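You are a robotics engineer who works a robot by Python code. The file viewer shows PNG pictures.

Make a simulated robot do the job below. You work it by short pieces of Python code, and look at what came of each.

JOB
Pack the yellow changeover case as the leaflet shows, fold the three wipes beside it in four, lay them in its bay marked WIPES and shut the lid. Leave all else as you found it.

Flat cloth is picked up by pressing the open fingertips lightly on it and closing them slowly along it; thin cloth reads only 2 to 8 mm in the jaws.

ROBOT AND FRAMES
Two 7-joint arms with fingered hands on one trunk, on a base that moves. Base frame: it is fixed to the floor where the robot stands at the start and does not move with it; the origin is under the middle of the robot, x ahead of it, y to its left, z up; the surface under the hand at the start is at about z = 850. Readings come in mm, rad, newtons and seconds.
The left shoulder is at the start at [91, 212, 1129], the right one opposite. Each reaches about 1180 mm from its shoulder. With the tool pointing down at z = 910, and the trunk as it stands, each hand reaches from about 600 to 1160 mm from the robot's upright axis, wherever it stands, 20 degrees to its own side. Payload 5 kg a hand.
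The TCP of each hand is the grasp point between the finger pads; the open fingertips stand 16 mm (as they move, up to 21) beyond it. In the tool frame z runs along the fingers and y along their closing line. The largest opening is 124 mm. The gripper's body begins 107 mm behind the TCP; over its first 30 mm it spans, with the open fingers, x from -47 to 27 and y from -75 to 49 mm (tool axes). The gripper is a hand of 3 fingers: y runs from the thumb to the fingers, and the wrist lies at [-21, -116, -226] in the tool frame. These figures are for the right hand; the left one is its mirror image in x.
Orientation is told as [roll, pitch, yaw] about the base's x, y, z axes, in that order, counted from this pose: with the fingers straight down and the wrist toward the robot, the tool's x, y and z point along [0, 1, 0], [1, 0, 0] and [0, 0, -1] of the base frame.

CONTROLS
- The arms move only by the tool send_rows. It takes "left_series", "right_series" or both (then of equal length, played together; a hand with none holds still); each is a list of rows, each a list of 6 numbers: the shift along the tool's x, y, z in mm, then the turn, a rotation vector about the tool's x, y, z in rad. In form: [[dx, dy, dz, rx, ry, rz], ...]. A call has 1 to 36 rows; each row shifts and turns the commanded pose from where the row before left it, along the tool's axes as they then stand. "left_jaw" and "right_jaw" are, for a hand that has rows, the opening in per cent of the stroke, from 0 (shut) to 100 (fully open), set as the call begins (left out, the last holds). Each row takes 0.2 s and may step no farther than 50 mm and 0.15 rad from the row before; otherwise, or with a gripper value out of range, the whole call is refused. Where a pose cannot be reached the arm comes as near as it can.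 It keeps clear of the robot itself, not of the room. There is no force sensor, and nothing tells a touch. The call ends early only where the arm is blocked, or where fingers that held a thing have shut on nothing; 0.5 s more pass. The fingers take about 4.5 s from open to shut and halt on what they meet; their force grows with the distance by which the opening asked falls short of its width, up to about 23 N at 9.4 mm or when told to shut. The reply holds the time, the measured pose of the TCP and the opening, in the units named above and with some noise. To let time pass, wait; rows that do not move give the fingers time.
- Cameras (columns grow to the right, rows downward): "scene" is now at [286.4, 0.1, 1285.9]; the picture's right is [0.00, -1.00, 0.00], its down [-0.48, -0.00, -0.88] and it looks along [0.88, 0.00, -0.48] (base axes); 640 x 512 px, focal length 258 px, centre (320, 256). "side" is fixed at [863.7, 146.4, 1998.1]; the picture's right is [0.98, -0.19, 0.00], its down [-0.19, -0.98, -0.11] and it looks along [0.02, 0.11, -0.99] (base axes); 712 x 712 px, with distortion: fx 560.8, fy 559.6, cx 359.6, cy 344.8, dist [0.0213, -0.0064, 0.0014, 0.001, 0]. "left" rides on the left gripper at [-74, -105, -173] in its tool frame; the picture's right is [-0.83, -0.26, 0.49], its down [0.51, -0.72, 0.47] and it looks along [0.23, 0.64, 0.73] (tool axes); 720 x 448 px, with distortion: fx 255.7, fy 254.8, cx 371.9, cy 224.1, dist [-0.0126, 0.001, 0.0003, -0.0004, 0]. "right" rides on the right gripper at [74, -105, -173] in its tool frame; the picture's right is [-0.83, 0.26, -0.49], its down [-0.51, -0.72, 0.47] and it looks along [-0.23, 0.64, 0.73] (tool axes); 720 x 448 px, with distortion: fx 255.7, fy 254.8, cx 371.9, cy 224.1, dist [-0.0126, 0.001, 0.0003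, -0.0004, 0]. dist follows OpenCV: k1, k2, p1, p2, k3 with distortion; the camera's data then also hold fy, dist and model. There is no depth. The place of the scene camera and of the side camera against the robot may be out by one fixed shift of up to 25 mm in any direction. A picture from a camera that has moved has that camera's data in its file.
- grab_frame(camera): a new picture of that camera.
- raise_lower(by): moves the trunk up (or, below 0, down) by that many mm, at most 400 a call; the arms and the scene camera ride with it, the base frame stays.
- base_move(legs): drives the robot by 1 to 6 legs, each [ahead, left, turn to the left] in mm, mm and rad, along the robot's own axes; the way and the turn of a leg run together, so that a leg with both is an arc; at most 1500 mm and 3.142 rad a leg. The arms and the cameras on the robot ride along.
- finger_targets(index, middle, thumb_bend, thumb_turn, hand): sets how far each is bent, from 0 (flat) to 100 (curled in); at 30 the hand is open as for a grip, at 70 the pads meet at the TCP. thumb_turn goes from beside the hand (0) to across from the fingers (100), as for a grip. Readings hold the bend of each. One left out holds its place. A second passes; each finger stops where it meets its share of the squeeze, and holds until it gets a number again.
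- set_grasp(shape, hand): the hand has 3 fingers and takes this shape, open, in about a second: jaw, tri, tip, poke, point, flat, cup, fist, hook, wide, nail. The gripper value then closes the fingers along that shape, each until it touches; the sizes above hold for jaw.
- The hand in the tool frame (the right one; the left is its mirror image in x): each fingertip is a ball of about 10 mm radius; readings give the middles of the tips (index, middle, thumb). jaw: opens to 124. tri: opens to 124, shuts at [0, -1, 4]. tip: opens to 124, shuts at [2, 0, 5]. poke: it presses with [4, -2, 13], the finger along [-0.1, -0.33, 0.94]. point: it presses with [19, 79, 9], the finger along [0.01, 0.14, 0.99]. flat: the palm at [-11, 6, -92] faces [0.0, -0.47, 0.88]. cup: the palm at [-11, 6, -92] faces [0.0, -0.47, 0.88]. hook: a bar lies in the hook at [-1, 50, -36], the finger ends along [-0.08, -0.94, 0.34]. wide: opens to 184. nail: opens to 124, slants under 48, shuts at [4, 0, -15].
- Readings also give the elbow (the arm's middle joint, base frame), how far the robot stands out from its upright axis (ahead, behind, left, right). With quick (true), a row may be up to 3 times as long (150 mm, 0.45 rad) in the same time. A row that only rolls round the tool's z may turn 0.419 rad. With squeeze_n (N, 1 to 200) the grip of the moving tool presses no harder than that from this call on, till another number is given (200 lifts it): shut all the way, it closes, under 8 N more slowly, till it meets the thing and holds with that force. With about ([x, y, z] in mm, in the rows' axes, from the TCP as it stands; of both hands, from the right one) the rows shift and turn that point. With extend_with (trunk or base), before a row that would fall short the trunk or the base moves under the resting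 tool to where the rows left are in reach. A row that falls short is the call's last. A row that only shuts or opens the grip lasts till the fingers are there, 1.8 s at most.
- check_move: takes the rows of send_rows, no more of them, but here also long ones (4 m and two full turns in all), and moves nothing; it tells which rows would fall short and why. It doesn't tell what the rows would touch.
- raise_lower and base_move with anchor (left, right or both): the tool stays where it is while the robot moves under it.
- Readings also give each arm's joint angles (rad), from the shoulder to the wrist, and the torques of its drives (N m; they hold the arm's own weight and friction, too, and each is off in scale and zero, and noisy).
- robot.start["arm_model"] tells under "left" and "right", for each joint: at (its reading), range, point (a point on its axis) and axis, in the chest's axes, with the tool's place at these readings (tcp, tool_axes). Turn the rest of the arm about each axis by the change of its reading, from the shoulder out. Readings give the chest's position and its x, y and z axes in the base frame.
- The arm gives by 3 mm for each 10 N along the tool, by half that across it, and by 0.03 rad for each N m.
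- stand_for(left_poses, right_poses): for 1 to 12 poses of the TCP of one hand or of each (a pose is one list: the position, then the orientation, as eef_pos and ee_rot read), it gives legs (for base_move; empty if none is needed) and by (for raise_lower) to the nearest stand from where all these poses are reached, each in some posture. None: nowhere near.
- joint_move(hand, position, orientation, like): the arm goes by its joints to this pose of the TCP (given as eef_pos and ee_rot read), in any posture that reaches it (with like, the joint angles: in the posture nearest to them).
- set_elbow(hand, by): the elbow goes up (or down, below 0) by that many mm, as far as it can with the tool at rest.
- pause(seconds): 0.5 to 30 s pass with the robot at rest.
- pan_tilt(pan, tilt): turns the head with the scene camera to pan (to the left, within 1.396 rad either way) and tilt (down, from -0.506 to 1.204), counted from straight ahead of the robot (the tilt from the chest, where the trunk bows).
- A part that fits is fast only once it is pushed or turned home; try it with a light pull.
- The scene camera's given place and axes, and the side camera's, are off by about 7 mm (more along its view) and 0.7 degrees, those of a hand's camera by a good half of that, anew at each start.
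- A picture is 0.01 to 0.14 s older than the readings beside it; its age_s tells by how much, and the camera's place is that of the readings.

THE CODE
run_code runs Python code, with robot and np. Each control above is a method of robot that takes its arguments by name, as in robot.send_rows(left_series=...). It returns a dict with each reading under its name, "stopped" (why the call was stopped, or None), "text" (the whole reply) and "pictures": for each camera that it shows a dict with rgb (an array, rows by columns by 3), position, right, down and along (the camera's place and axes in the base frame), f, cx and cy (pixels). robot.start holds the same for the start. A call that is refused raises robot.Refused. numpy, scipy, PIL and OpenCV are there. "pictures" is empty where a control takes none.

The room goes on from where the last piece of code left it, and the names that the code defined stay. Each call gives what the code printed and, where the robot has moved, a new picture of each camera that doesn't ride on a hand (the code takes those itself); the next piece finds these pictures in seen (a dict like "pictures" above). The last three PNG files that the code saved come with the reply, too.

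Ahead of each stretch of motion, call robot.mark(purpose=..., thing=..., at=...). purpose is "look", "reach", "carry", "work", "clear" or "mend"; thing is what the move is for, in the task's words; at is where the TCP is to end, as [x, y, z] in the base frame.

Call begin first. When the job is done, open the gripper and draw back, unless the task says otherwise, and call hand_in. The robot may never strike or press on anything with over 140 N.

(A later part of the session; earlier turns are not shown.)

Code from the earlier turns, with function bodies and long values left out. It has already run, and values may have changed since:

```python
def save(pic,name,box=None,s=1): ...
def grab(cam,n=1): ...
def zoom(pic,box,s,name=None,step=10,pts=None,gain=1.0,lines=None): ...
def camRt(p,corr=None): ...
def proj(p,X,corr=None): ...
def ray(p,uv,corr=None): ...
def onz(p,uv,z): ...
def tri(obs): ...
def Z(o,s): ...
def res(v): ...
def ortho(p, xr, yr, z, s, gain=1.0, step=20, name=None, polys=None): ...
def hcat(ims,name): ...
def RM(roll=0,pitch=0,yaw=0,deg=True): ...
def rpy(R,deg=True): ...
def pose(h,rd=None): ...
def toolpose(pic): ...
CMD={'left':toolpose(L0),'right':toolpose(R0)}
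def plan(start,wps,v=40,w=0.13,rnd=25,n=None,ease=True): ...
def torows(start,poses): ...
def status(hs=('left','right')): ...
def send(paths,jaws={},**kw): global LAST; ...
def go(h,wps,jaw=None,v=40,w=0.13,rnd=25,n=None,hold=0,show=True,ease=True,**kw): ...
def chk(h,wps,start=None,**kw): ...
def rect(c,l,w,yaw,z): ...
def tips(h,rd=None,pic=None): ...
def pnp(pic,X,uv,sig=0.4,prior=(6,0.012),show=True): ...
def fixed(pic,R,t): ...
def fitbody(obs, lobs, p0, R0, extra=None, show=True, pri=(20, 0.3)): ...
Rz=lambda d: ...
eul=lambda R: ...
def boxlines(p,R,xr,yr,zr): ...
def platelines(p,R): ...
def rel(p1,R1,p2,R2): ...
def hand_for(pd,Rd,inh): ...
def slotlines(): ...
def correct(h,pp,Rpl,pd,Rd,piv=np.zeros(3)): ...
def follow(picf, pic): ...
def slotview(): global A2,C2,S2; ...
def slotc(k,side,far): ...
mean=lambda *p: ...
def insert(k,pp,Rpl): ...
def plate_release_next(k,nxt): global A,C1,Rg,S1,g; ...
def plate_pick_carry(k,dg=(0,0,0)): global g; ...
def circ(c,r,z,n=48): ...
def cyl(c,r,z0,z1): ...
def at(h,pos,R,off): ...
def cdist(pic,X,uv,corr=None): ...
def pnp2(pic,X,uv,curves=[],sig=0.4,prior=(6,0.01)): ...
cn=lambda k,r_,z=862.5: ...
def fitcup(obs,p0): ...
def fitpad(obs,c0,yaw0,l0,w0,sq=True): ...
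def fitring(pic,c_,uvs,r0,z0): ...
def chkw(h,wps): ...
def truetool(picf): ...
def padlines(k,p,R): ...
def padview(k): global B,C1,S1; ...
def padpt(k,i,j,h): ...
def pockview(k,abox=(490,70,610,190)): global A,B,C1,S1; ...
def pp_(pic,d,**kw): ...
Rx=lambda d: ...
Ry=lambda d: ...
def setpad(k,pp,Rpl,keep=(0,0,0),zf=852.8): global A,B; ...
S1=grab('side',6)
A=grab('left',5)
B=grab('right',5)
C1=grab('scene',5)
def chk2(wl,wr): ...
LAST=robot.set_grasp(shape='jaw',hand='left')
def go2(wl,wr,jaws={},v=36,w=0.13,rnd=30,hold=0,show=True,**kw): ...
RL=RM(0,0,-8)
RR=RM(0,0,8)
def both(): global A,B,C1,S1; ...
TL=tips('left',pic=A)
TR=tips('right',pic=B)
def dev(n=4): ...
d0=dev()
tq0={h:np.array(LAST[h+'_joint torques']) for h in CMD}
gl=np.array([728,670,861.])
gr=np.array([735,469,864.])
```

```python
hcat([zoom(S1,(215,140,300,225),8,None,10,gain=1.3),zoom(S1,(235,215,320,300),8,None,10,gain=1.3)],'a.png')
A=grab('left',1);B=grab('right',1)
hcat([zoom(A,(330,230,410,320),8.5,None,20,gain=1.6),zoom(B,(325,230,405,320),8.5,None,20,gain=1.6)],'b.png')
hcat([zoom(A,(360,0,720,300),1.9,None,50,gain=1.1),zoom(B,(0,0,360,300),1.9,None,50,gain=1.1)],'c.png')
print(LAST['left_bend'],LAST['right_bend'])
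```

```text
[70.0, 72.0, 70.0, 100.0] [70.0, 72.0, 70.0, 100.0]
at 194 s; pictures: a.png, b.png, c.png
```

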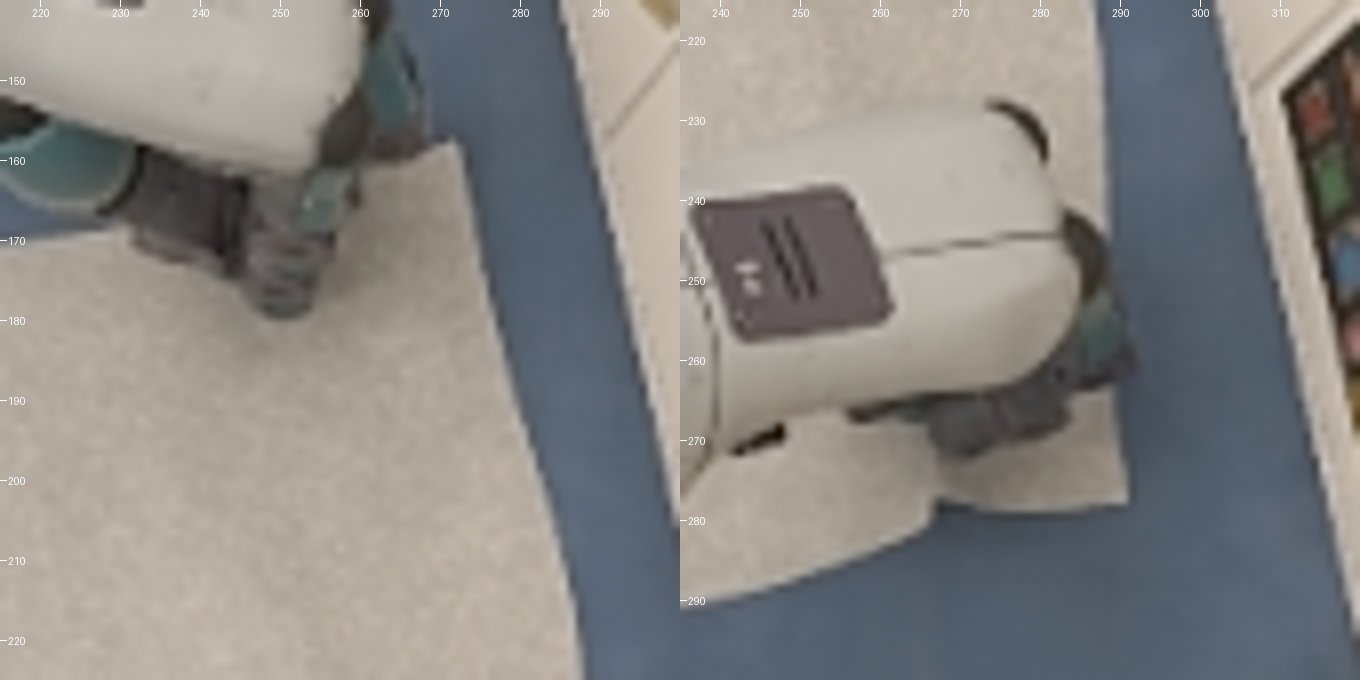

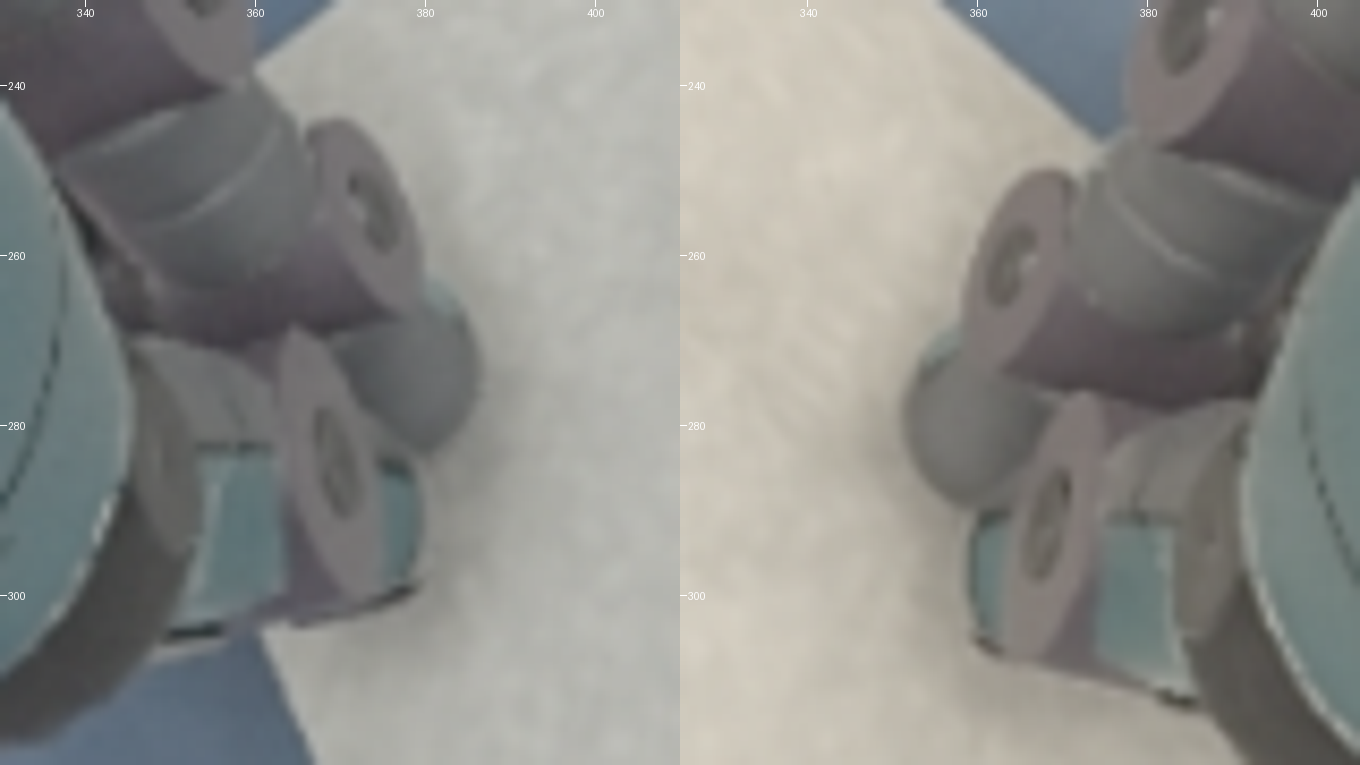

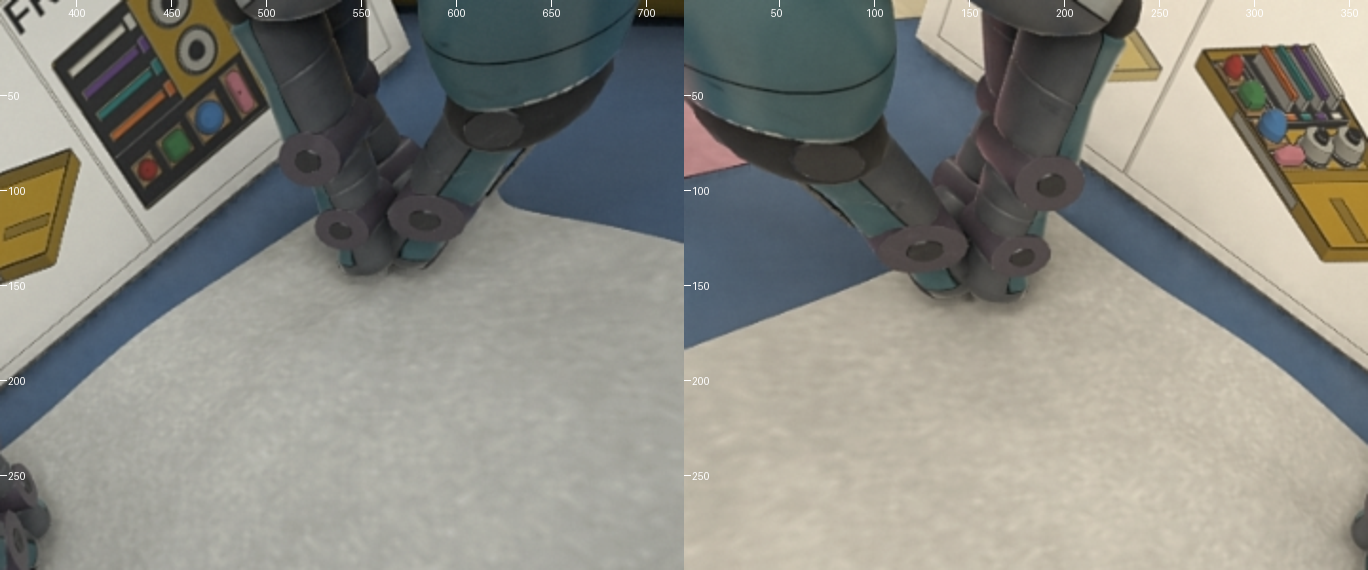

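```python
robot.mark(purpose='mend',thing='white wipe',at=[652,462,865])
RL=RM(0,1,-6);RR=RM(0,1,6)
pl_,pr_=CMD['left'],CMD['right']
gl=np.array([652,662,861.]);gr=np.array([652,461,864.])
n=14
a_=plan(pl_,[(pl_[0]+[0,0,22],pl_[1])],n=2,ease=False);b_=plan(pr_,[(pr_[0]+[0,0,22],pr_[1])],n=2,ease=False)
send({'left':a_,'right':b_})
go2([(gl+[0,0,20],RL)],[(gr+[0,0,20],RR)],{'left':68,'right':68},v=7)
status()
def look(n=2):
    global A,B,C1,S1
    A=grab('left',n);B=grab('right',n);C1=grab('scene',n);S1=grab('side',n)
look(1)
hcat([ortho(S1,(470,830),(380,740),847,2,step=50),ortho(C1,(470,830),(380,740),847,2,step=50)],'a.png')
hcat([zoom(A,(200,0,720,448),1.35,None,50,gain=1.1),zoom(B,(0,0,520,448),1.35,None,50,gain=1.1)],'c.png')
```

```text
left pos [652.4 661.4 881.7] rpy [ 0.2  0.9 -6. ] cmd [652. 662. 881.] [ 0.  1. -6.] open 82.3 tips [[-9.6, 52.6, 5.5], [15.9, 52.4, 3.8], [-0.5, -52.9, 3.0]] elbow [316.0, 1048.9, 974.3]
right pos [651.1 460.7 884.7] rpy [-0.1  1.1  6.1] cmd [652. 461. 884.] [-0.  1.  6.] open 84.7 tips [[9.4, 51.6, 5.4], [-15.3, 51.9, 5.0], [-0.1, -52.8, 3.6]] elbow [350.1, 30.0, 1124.8]
t 199.1 stopped None chest [-43.6, 539.3, 1137.8]
left pos [652.4 661.4 881.7] rpy [ 0.2  0.9 -6. ] cmd [652. 662. 881.] [ 0.  1. -6.] open 82.3 tips [[-9.6, 52.6, 5.5], [15.9, 52.4, 3.8], [-0.5, -52.9, 3.0]] elbow [316.0, 1048.9, 974.3]
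right pos [651.1 460.7 884.7] rpy [-0.1  1.1  6.1] cmd [652. 461. 884.] [-0.  1.  6.] open 84.7 tips [[9.4, 51.6, 5.4], [-15.3, 51.9, 5.0], [-0.1, -52.8, 3.6]] elbow [350.1, 30.0, 1124.8]
t 199.1 stopped None chest [-43.6, 539.3, 1137.8]
at 199 s; pictures: scene, side, a.png, c.png
```

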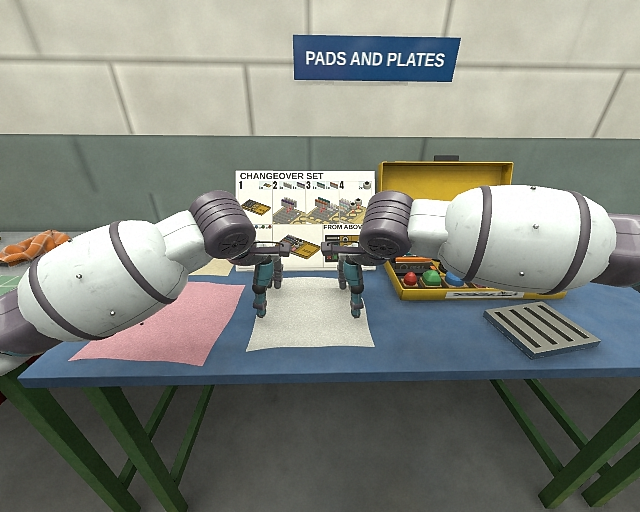

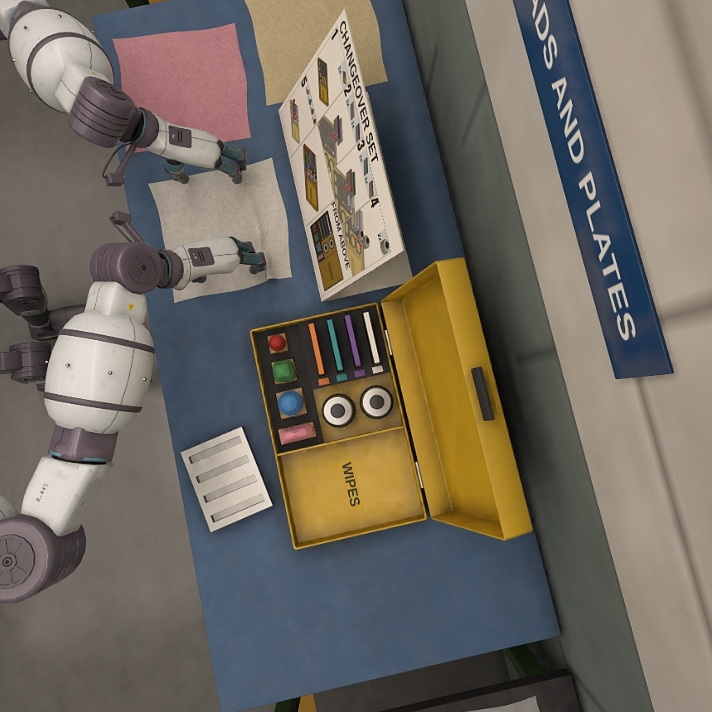

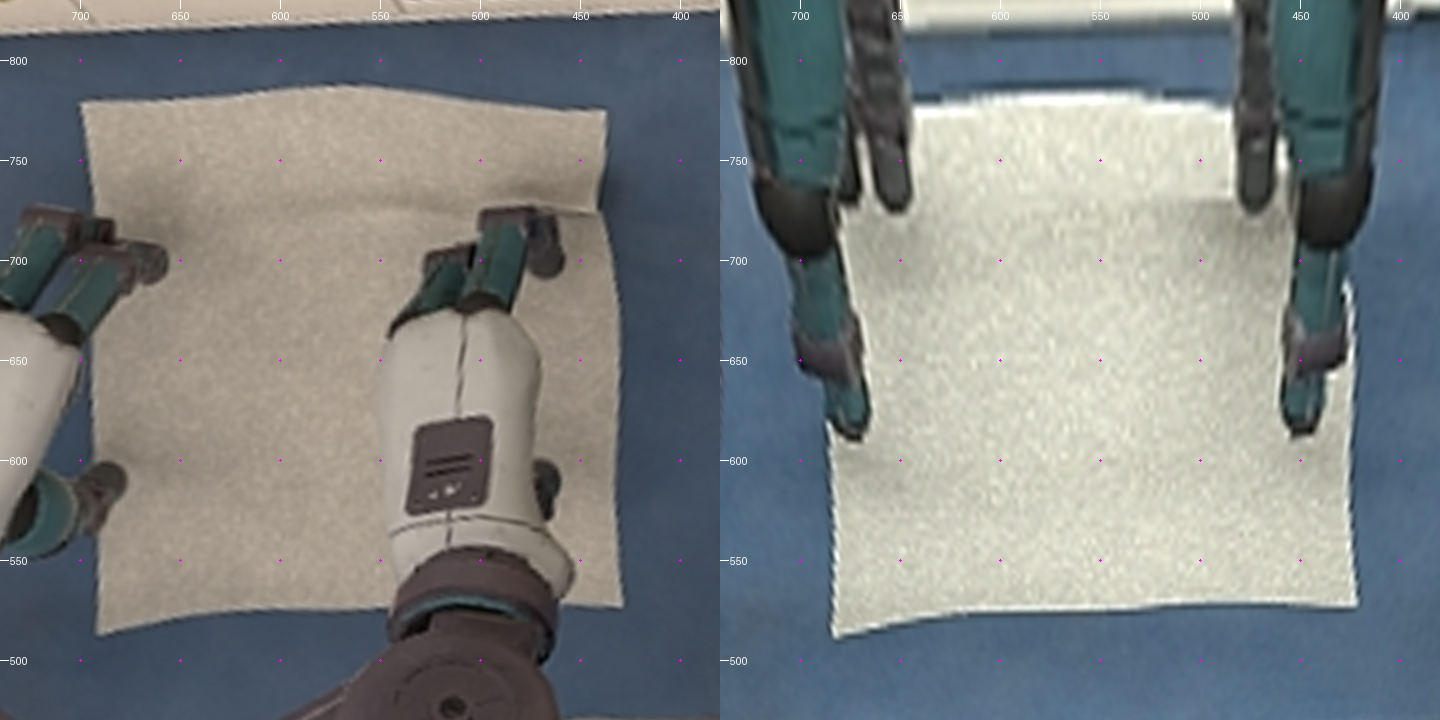

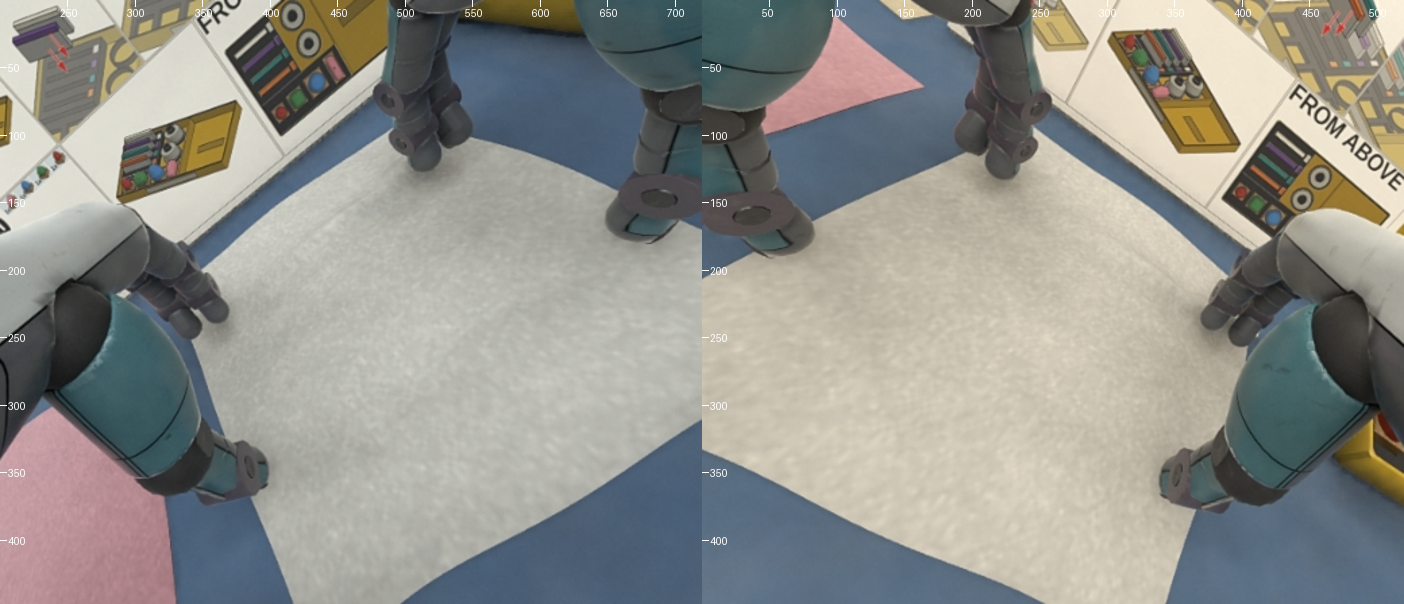

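```python
robot.mark(purpose='work',thing='white wipe, first fold',at=[659,455,863])
gl=np.array([650,658,859.8]);gr=np.array([659,455,862.3])
go2([(gl+[0,0,8],RL),(gl,RL)],[(gr+[0,0,8],RR),(gr,RR)],v=6,rnd=4)
send({'left':[CMD['left']]*7,'right':[CMD['right']]*7},{'left':34,'right':34}); status()
look(1)
hcat([ortho(S1,(470,830),(380,740),847,2,step=50),zoom(C1,(220,230,400,370),4,None,20)],'a.png')
hcat([zoom(A,(200,0,720,448),1.35,None,50,gain=1.1),zoom(B,(0,0,520,448),1.35,None,50,gain=1.1)],'c.png')
```

```text
left pos [650.3 657.8 863. ] rpy [ 0.2  0.4 -5.8] cmd [650.  658.  859.8] [ 0.  1. -6.] open 82.3 tips [[-7.8, 52.5, 5.5], [15.9, 52.4, 3.8], [-0.5, -52.9, 3.0]] elbow [312.0, 1048.0, 963.1]
right pos [658.7 454.9 865.6] rpy [-0.2  0.6  6.1] cmd [659.  455.  862.3] [-0.  1.  6.] open 84.5 tips [[9.4, 51.6, 5.4], [-14.6, 50.7, 3.9], [-0.1, -52.8, 3.6]] elbow [348.0, 27.9, 1113.9]
t 200.8 stopped None chest [-44.5, 539.3, 1137.8]
left pos [650.  657.7 863.4] rpy [ 0.1  0.7 -5.9] cmd [650.  658.  859.8] [ 0.  1. -6.] open 23.1 tips [[-8.0, 19.2, 4.5], [15.6, 21.5, 3.9], [-1.1, -19.9, 2.6]] elbow [312.0, 1048.2, 964.0]
right pos [658.7 455.  865.7] rpy [-0.2  0.7  6.1] cmd [659.  455.  862.3] [-0.  1.  6.] open 30.8 tips [[7.8, 19.5, 4.0], [-14.7, 35.1, 4.3], [-0.7, -18.9, 2.6]] elbow [348.0, 27.9, 1113.9]
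t 203.7 stopped None chest [-44.5, 539.3, 1137.8]
at 204 s; pictures: scene, side, a.png, c.png
```

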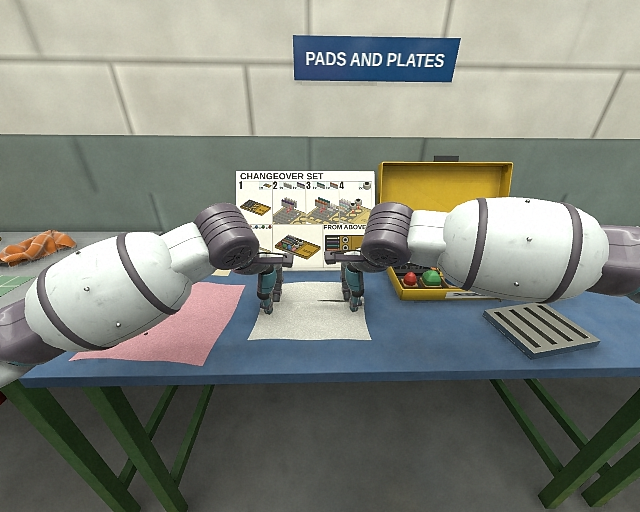

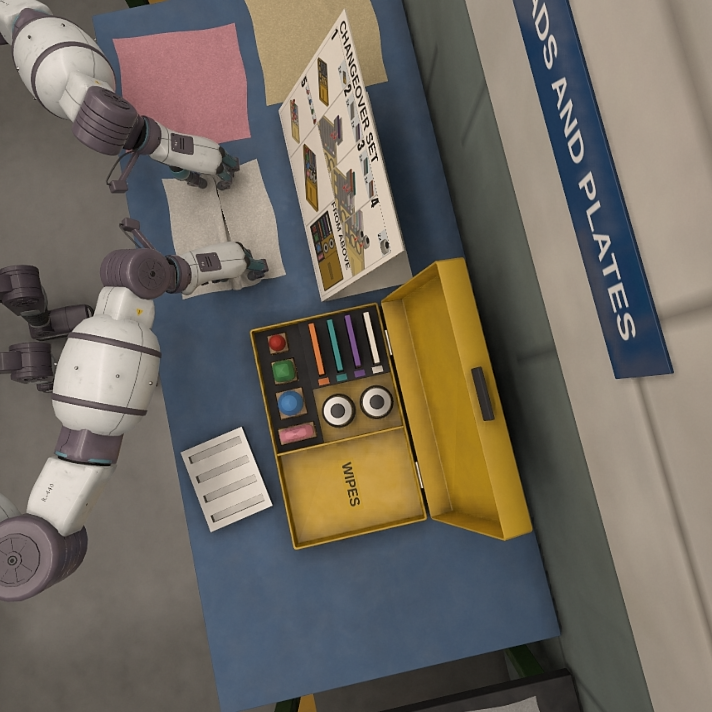

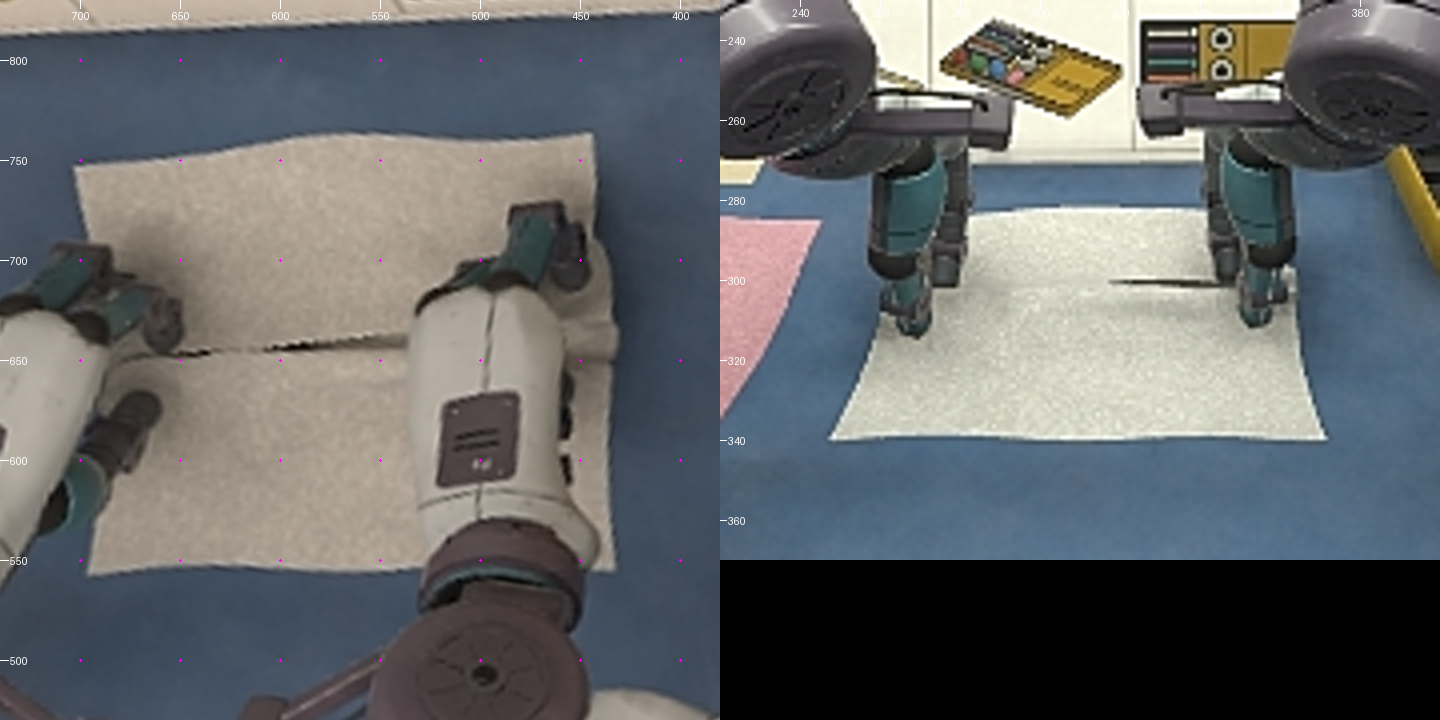

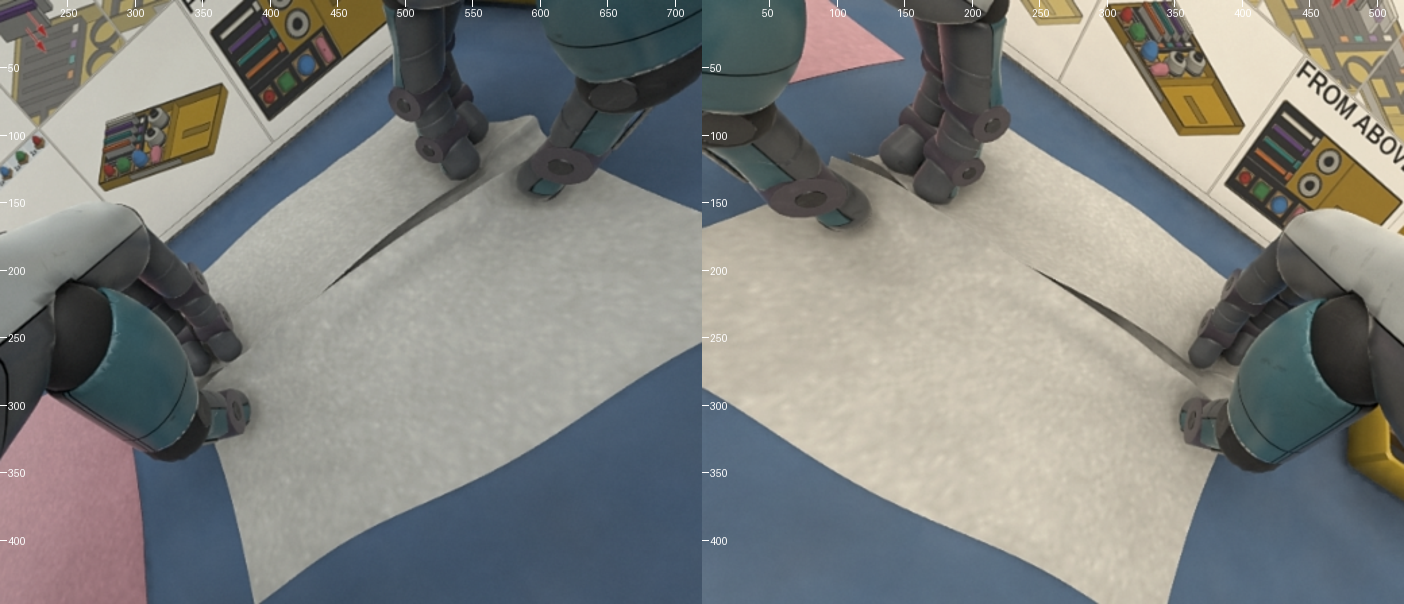

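```python
status()
print(CMD)
```

```text
left pos [650.  657.7 863.4] rpy [ 0.1  0.7 -5.9] cmd [650.  658.  859.8] [ 0.  1. -6.] open 23.1 tips [[-8.0, 19.2, 4.5], [15.6, 21.5, 3.9], [-1.1, -19.9, 2.6]] elbow [312.0, 1048.2, 964.0]
right pos [658.7 455.  865.7] rpy [-0.2  0.7  6.1] cmd [659.  455.  862.3] [-0.  1.  6.] open 30.8 tips [[7.8, 19.5, 4.0], [-14.7, 35.1, 4.3], [-0.7, -18.9, 2.6]] elbow [348.0, 27.9, 1113.9]
t 203.7 stopped None chest [-44.5, 539.3, 1137.8]
{'left': (array([650. , 658. , 859.8]), array([[ 0.1,  1. , -0. ],
       [ 1. , -0.1,  0. ],
       [ 0. , -0. , -1. ]])), 'right': (array([659. , 455. , 862.3]), array([[-0.1,  1. , -0. ],
       [ 1. ,  0.1, -0. ],
       [-0. , -0. , -1. ]]))}
at 204 s; pictures: none, as the robot has not moved
```

```python
robot.mark(purpose='work',thing='white wipe, first fold',at=[655,556,862])
send({'left':[CMD['left']]*7,'right':[CMD['right']]*7},{'left':0,'right':0})
status()
look(2)
zoom(A,(160,100,620,448),2.2,'a.png',step=0)
zoom(B,(130,100,590,448),2.2,'b.png',step=0)
ortho(S1,(480,860),(380,760),847,2.5,name='c.png')
```

```text
left pos [649.9 657.1 863.4] rpy [ 0.2  0.7 -5.9] cmd [650.  658.  859.8] [ 0.  1. -6.] open 6.4 tips [[-7.2, 11.5, 3.3], [15.4, 10.2, 2.4], [-1.8, -5.9, 0.8]] elbow [312.0, 1048.2, 964.0]
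right pos [658.2 455.  865.3] rpy [0.  0.9 6.1] cmd [659.  455.  862.3] [-0.  1.  6.] open 11.0 tips [[9.4, 10.2, 4.0], [-15.3, 17.5, 2.4], [-0.4, 1.0, -2.2]] elbow [348.0, 27.9, 1113.9]
t 206.0 stopped None chest [-44.4, 539.1, 1137.7]
at 206 s; pictures: scene, side, a.png, b.png, c.png
```

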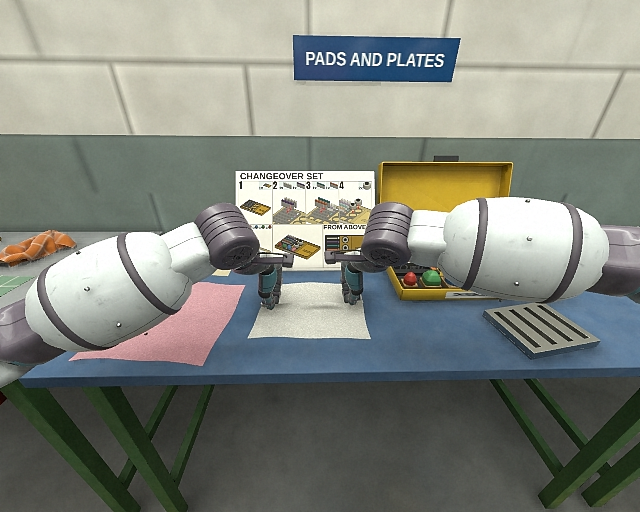

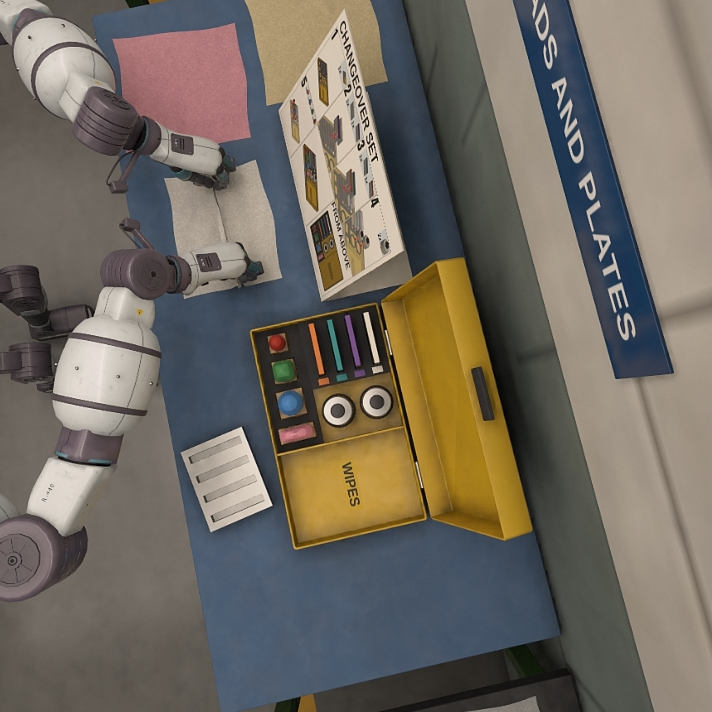

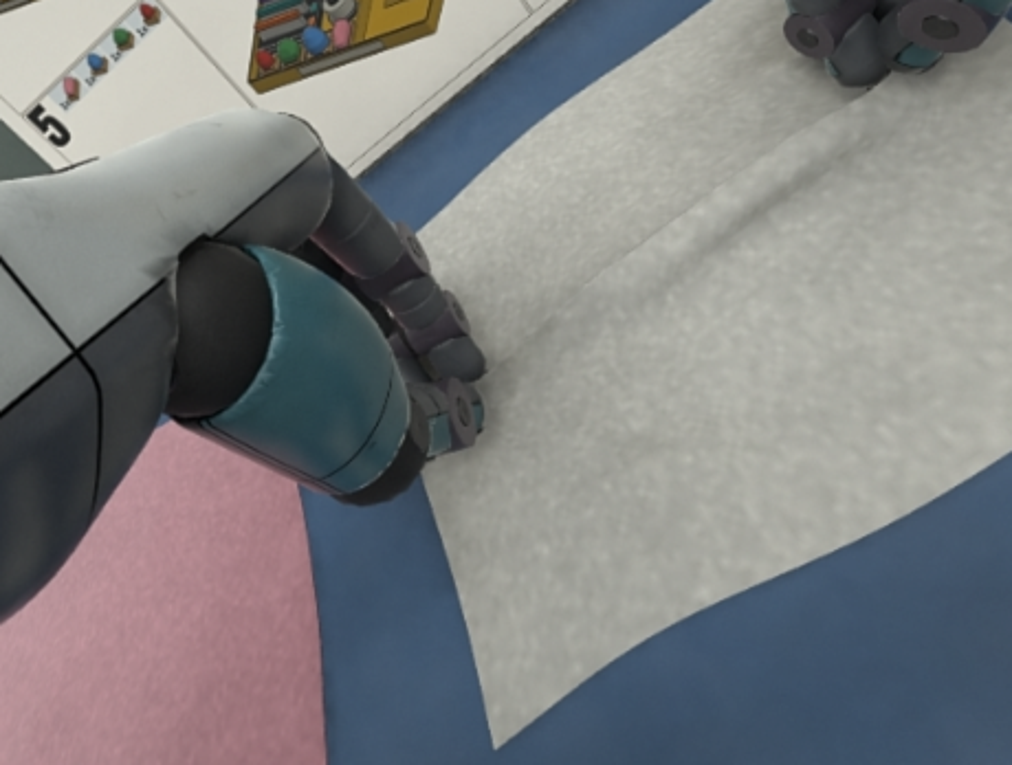

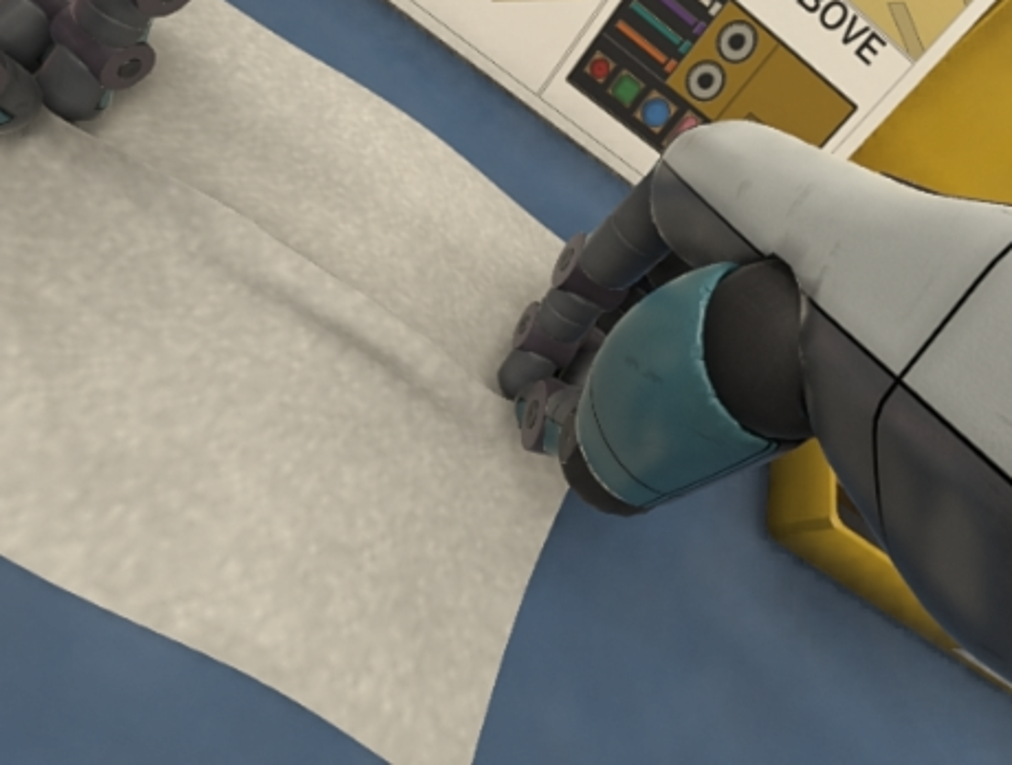

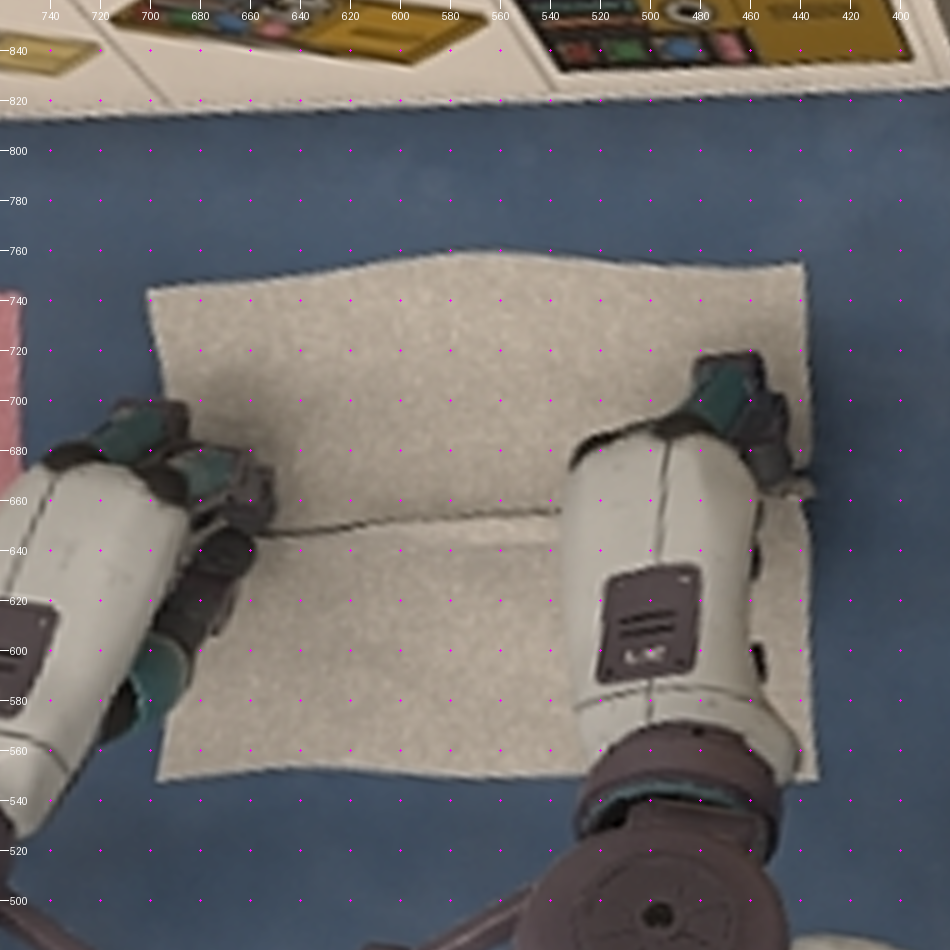

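```python
pl,Rl=CMD['left'];pr,Rr=CMD['right']
go2([(pl+[0,0,45],Rl)],[(pr+[0,0,43],Rr)],v=14)
look(1)
zoom(A,(160,100,620,448),2.2,'a.png',step=0)
zoom(B,(130,100,590,448),2.2,'b.png',step=0)
ortho(S1,(480,860),(380,760),847,2.5,name='c.png')
```

```text
STOPPED time_s: 207.6
left_eef_pos: [649.6, 657.6, 905.1]
left_ee_rot: [0.001, 0.014, -0.103]
left_opening: 1.8
left_shape: jaw
left_bend: [70.0, 72.0, 72.0, 100.0]
left_fingertips: [[-9.9, 9.9, 4.3], [15.1, 3.9, 3.1], [-0.1, -3.4, 1.6]]
left_joint angles: [1.726, 0.724, -1.005, 1.965, 0.834, -1.559, 0.909]
left_joint torques: [36.6, 7.04, 17.01, 3.16, -1.15, 1.3, -0.2]
left_elbow: [322.0, 1046.0, 983.9]
right_eef_pos: [657.9, 454.7, 905.4]
right_ee_rot: [-0.002, 0.019, 0.106]
right_opening: 0.0
right_shape: jaw
right_bend: [70.0, 69.0, 70.0, 100.0]
right_fingertips: [[8.0, 6.6, 6.5], [-14.5, 11.7, 4.
left pos [649.6 657.6 905.1] rpy [ 0.1  0.8 -5.9] cmd [649.6 657.6 905.1] [ 0.1  0.8 -5.9] open 1.8 tips [[-9.9, 9.9, 4.3], [15.1, 3.9, 3.1], [-0.1, -3.4, 1.6]] elbow [322.0, 1046.0, 983.9]
right pos [657.9 454.7 905.4] rpy [-0.1  1.1  6.1] cmd [657.9 454.7 905.4] [-0.1  1.1  6.1] open 0.0 tips [[8.0, 6.6, 6.5], [-14.5, 11.7, 4.7], [-0.9, -7.6, 4.4]] elbow [348.0, 28.0, 1134.0]
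t 207.6 stopped stopped in row 5 (right hand): the held thing left the tool; the commanded pose is now the measured one chest [-43.8, 539.4, 1139.1]
at 208 s; pictures: scene, side, a.png, b.png, c.png
```

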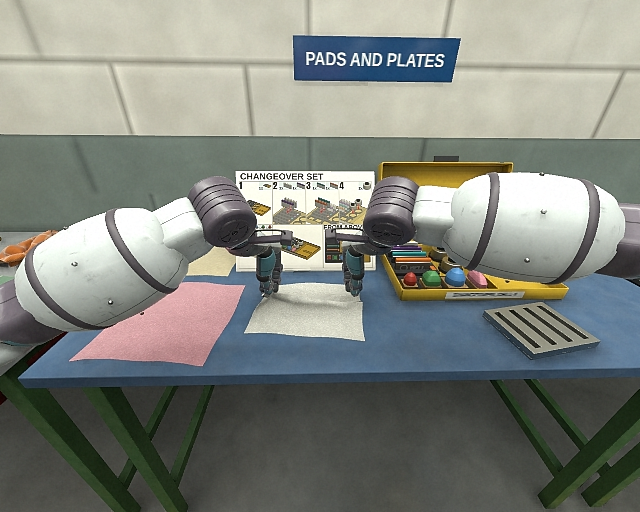

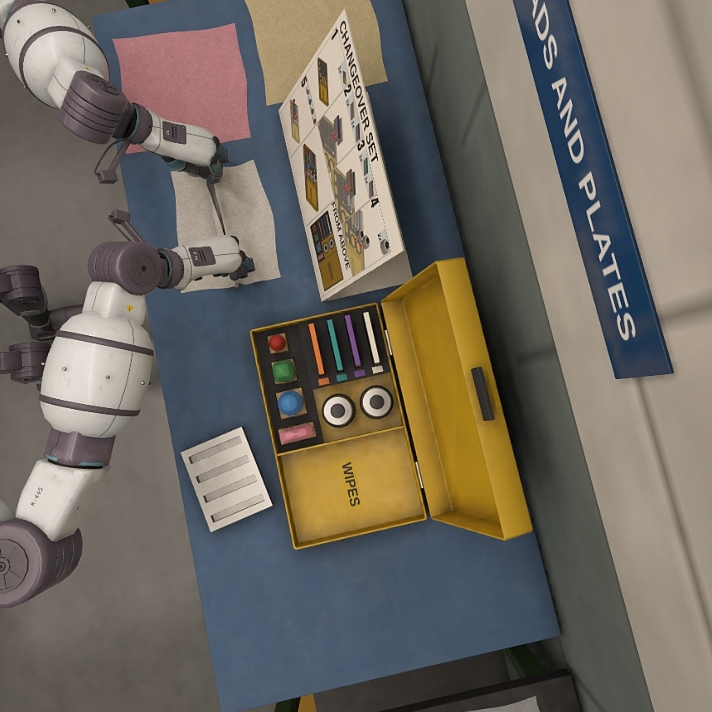

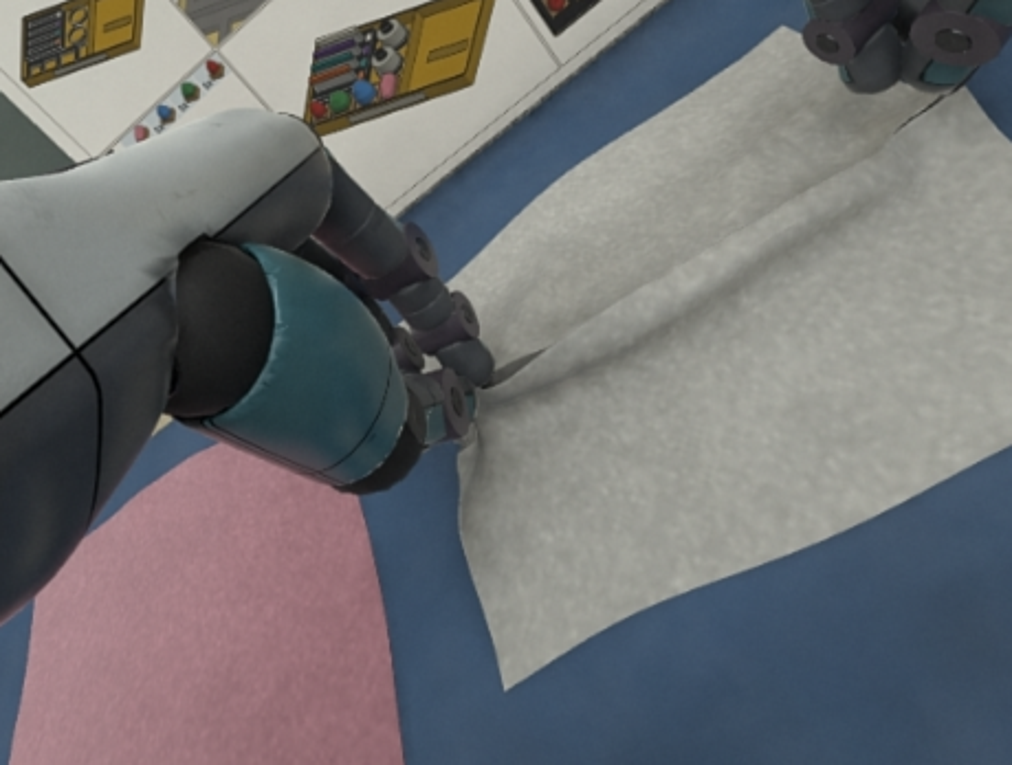

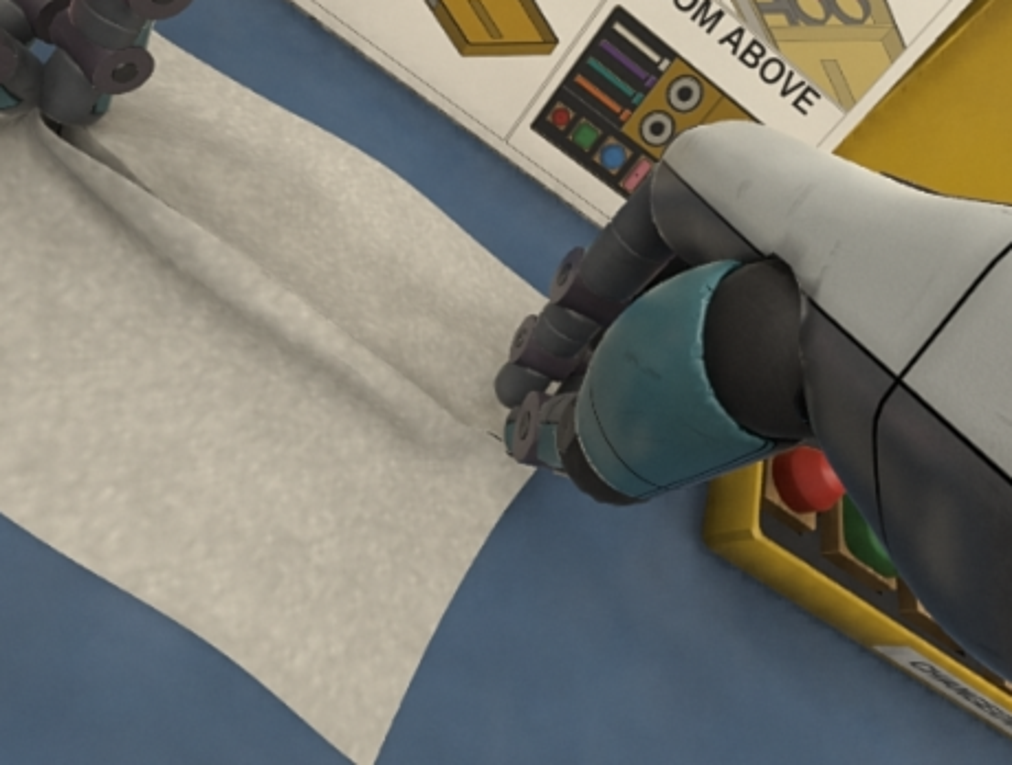

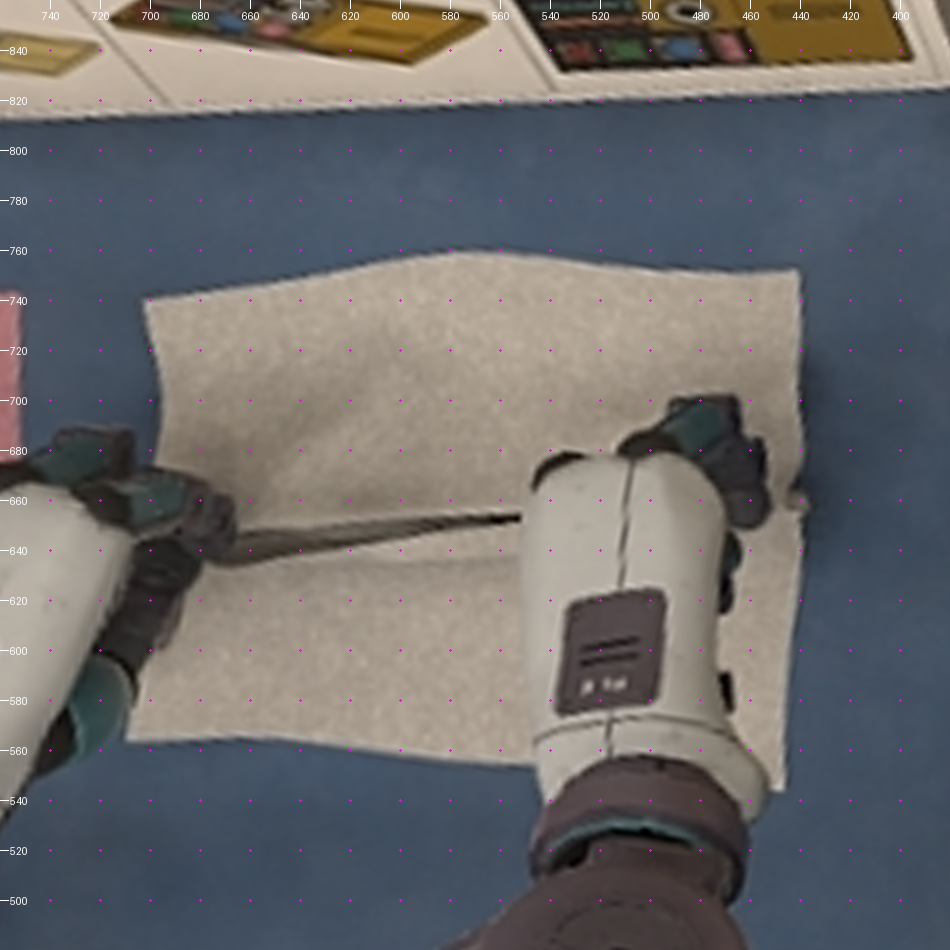

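```python
look(4)
zoom(A,(470,40,700,220),4.5,'a.png',step=20,gain=1.2)
zoom(B,(100,80,330,260),4.5,'b.png',step=20,gain=1.2)
zoom(S1,(160,150,290,310),6,'c.png',step=20,gain=1.2)
print(tips('left',pic=A),tips('right',pic=B))
```

```text
[[658.5 646.8 900.3]
 [655.1 672.3 901.6]
 [646.3 657.9 903.2]] [[663.5 463.2 898.8]
 [671.  441.4 900.6]
 [650.3 452.9 901.2]]
at 208 s; pictures: a.png, b.png, c.png
```

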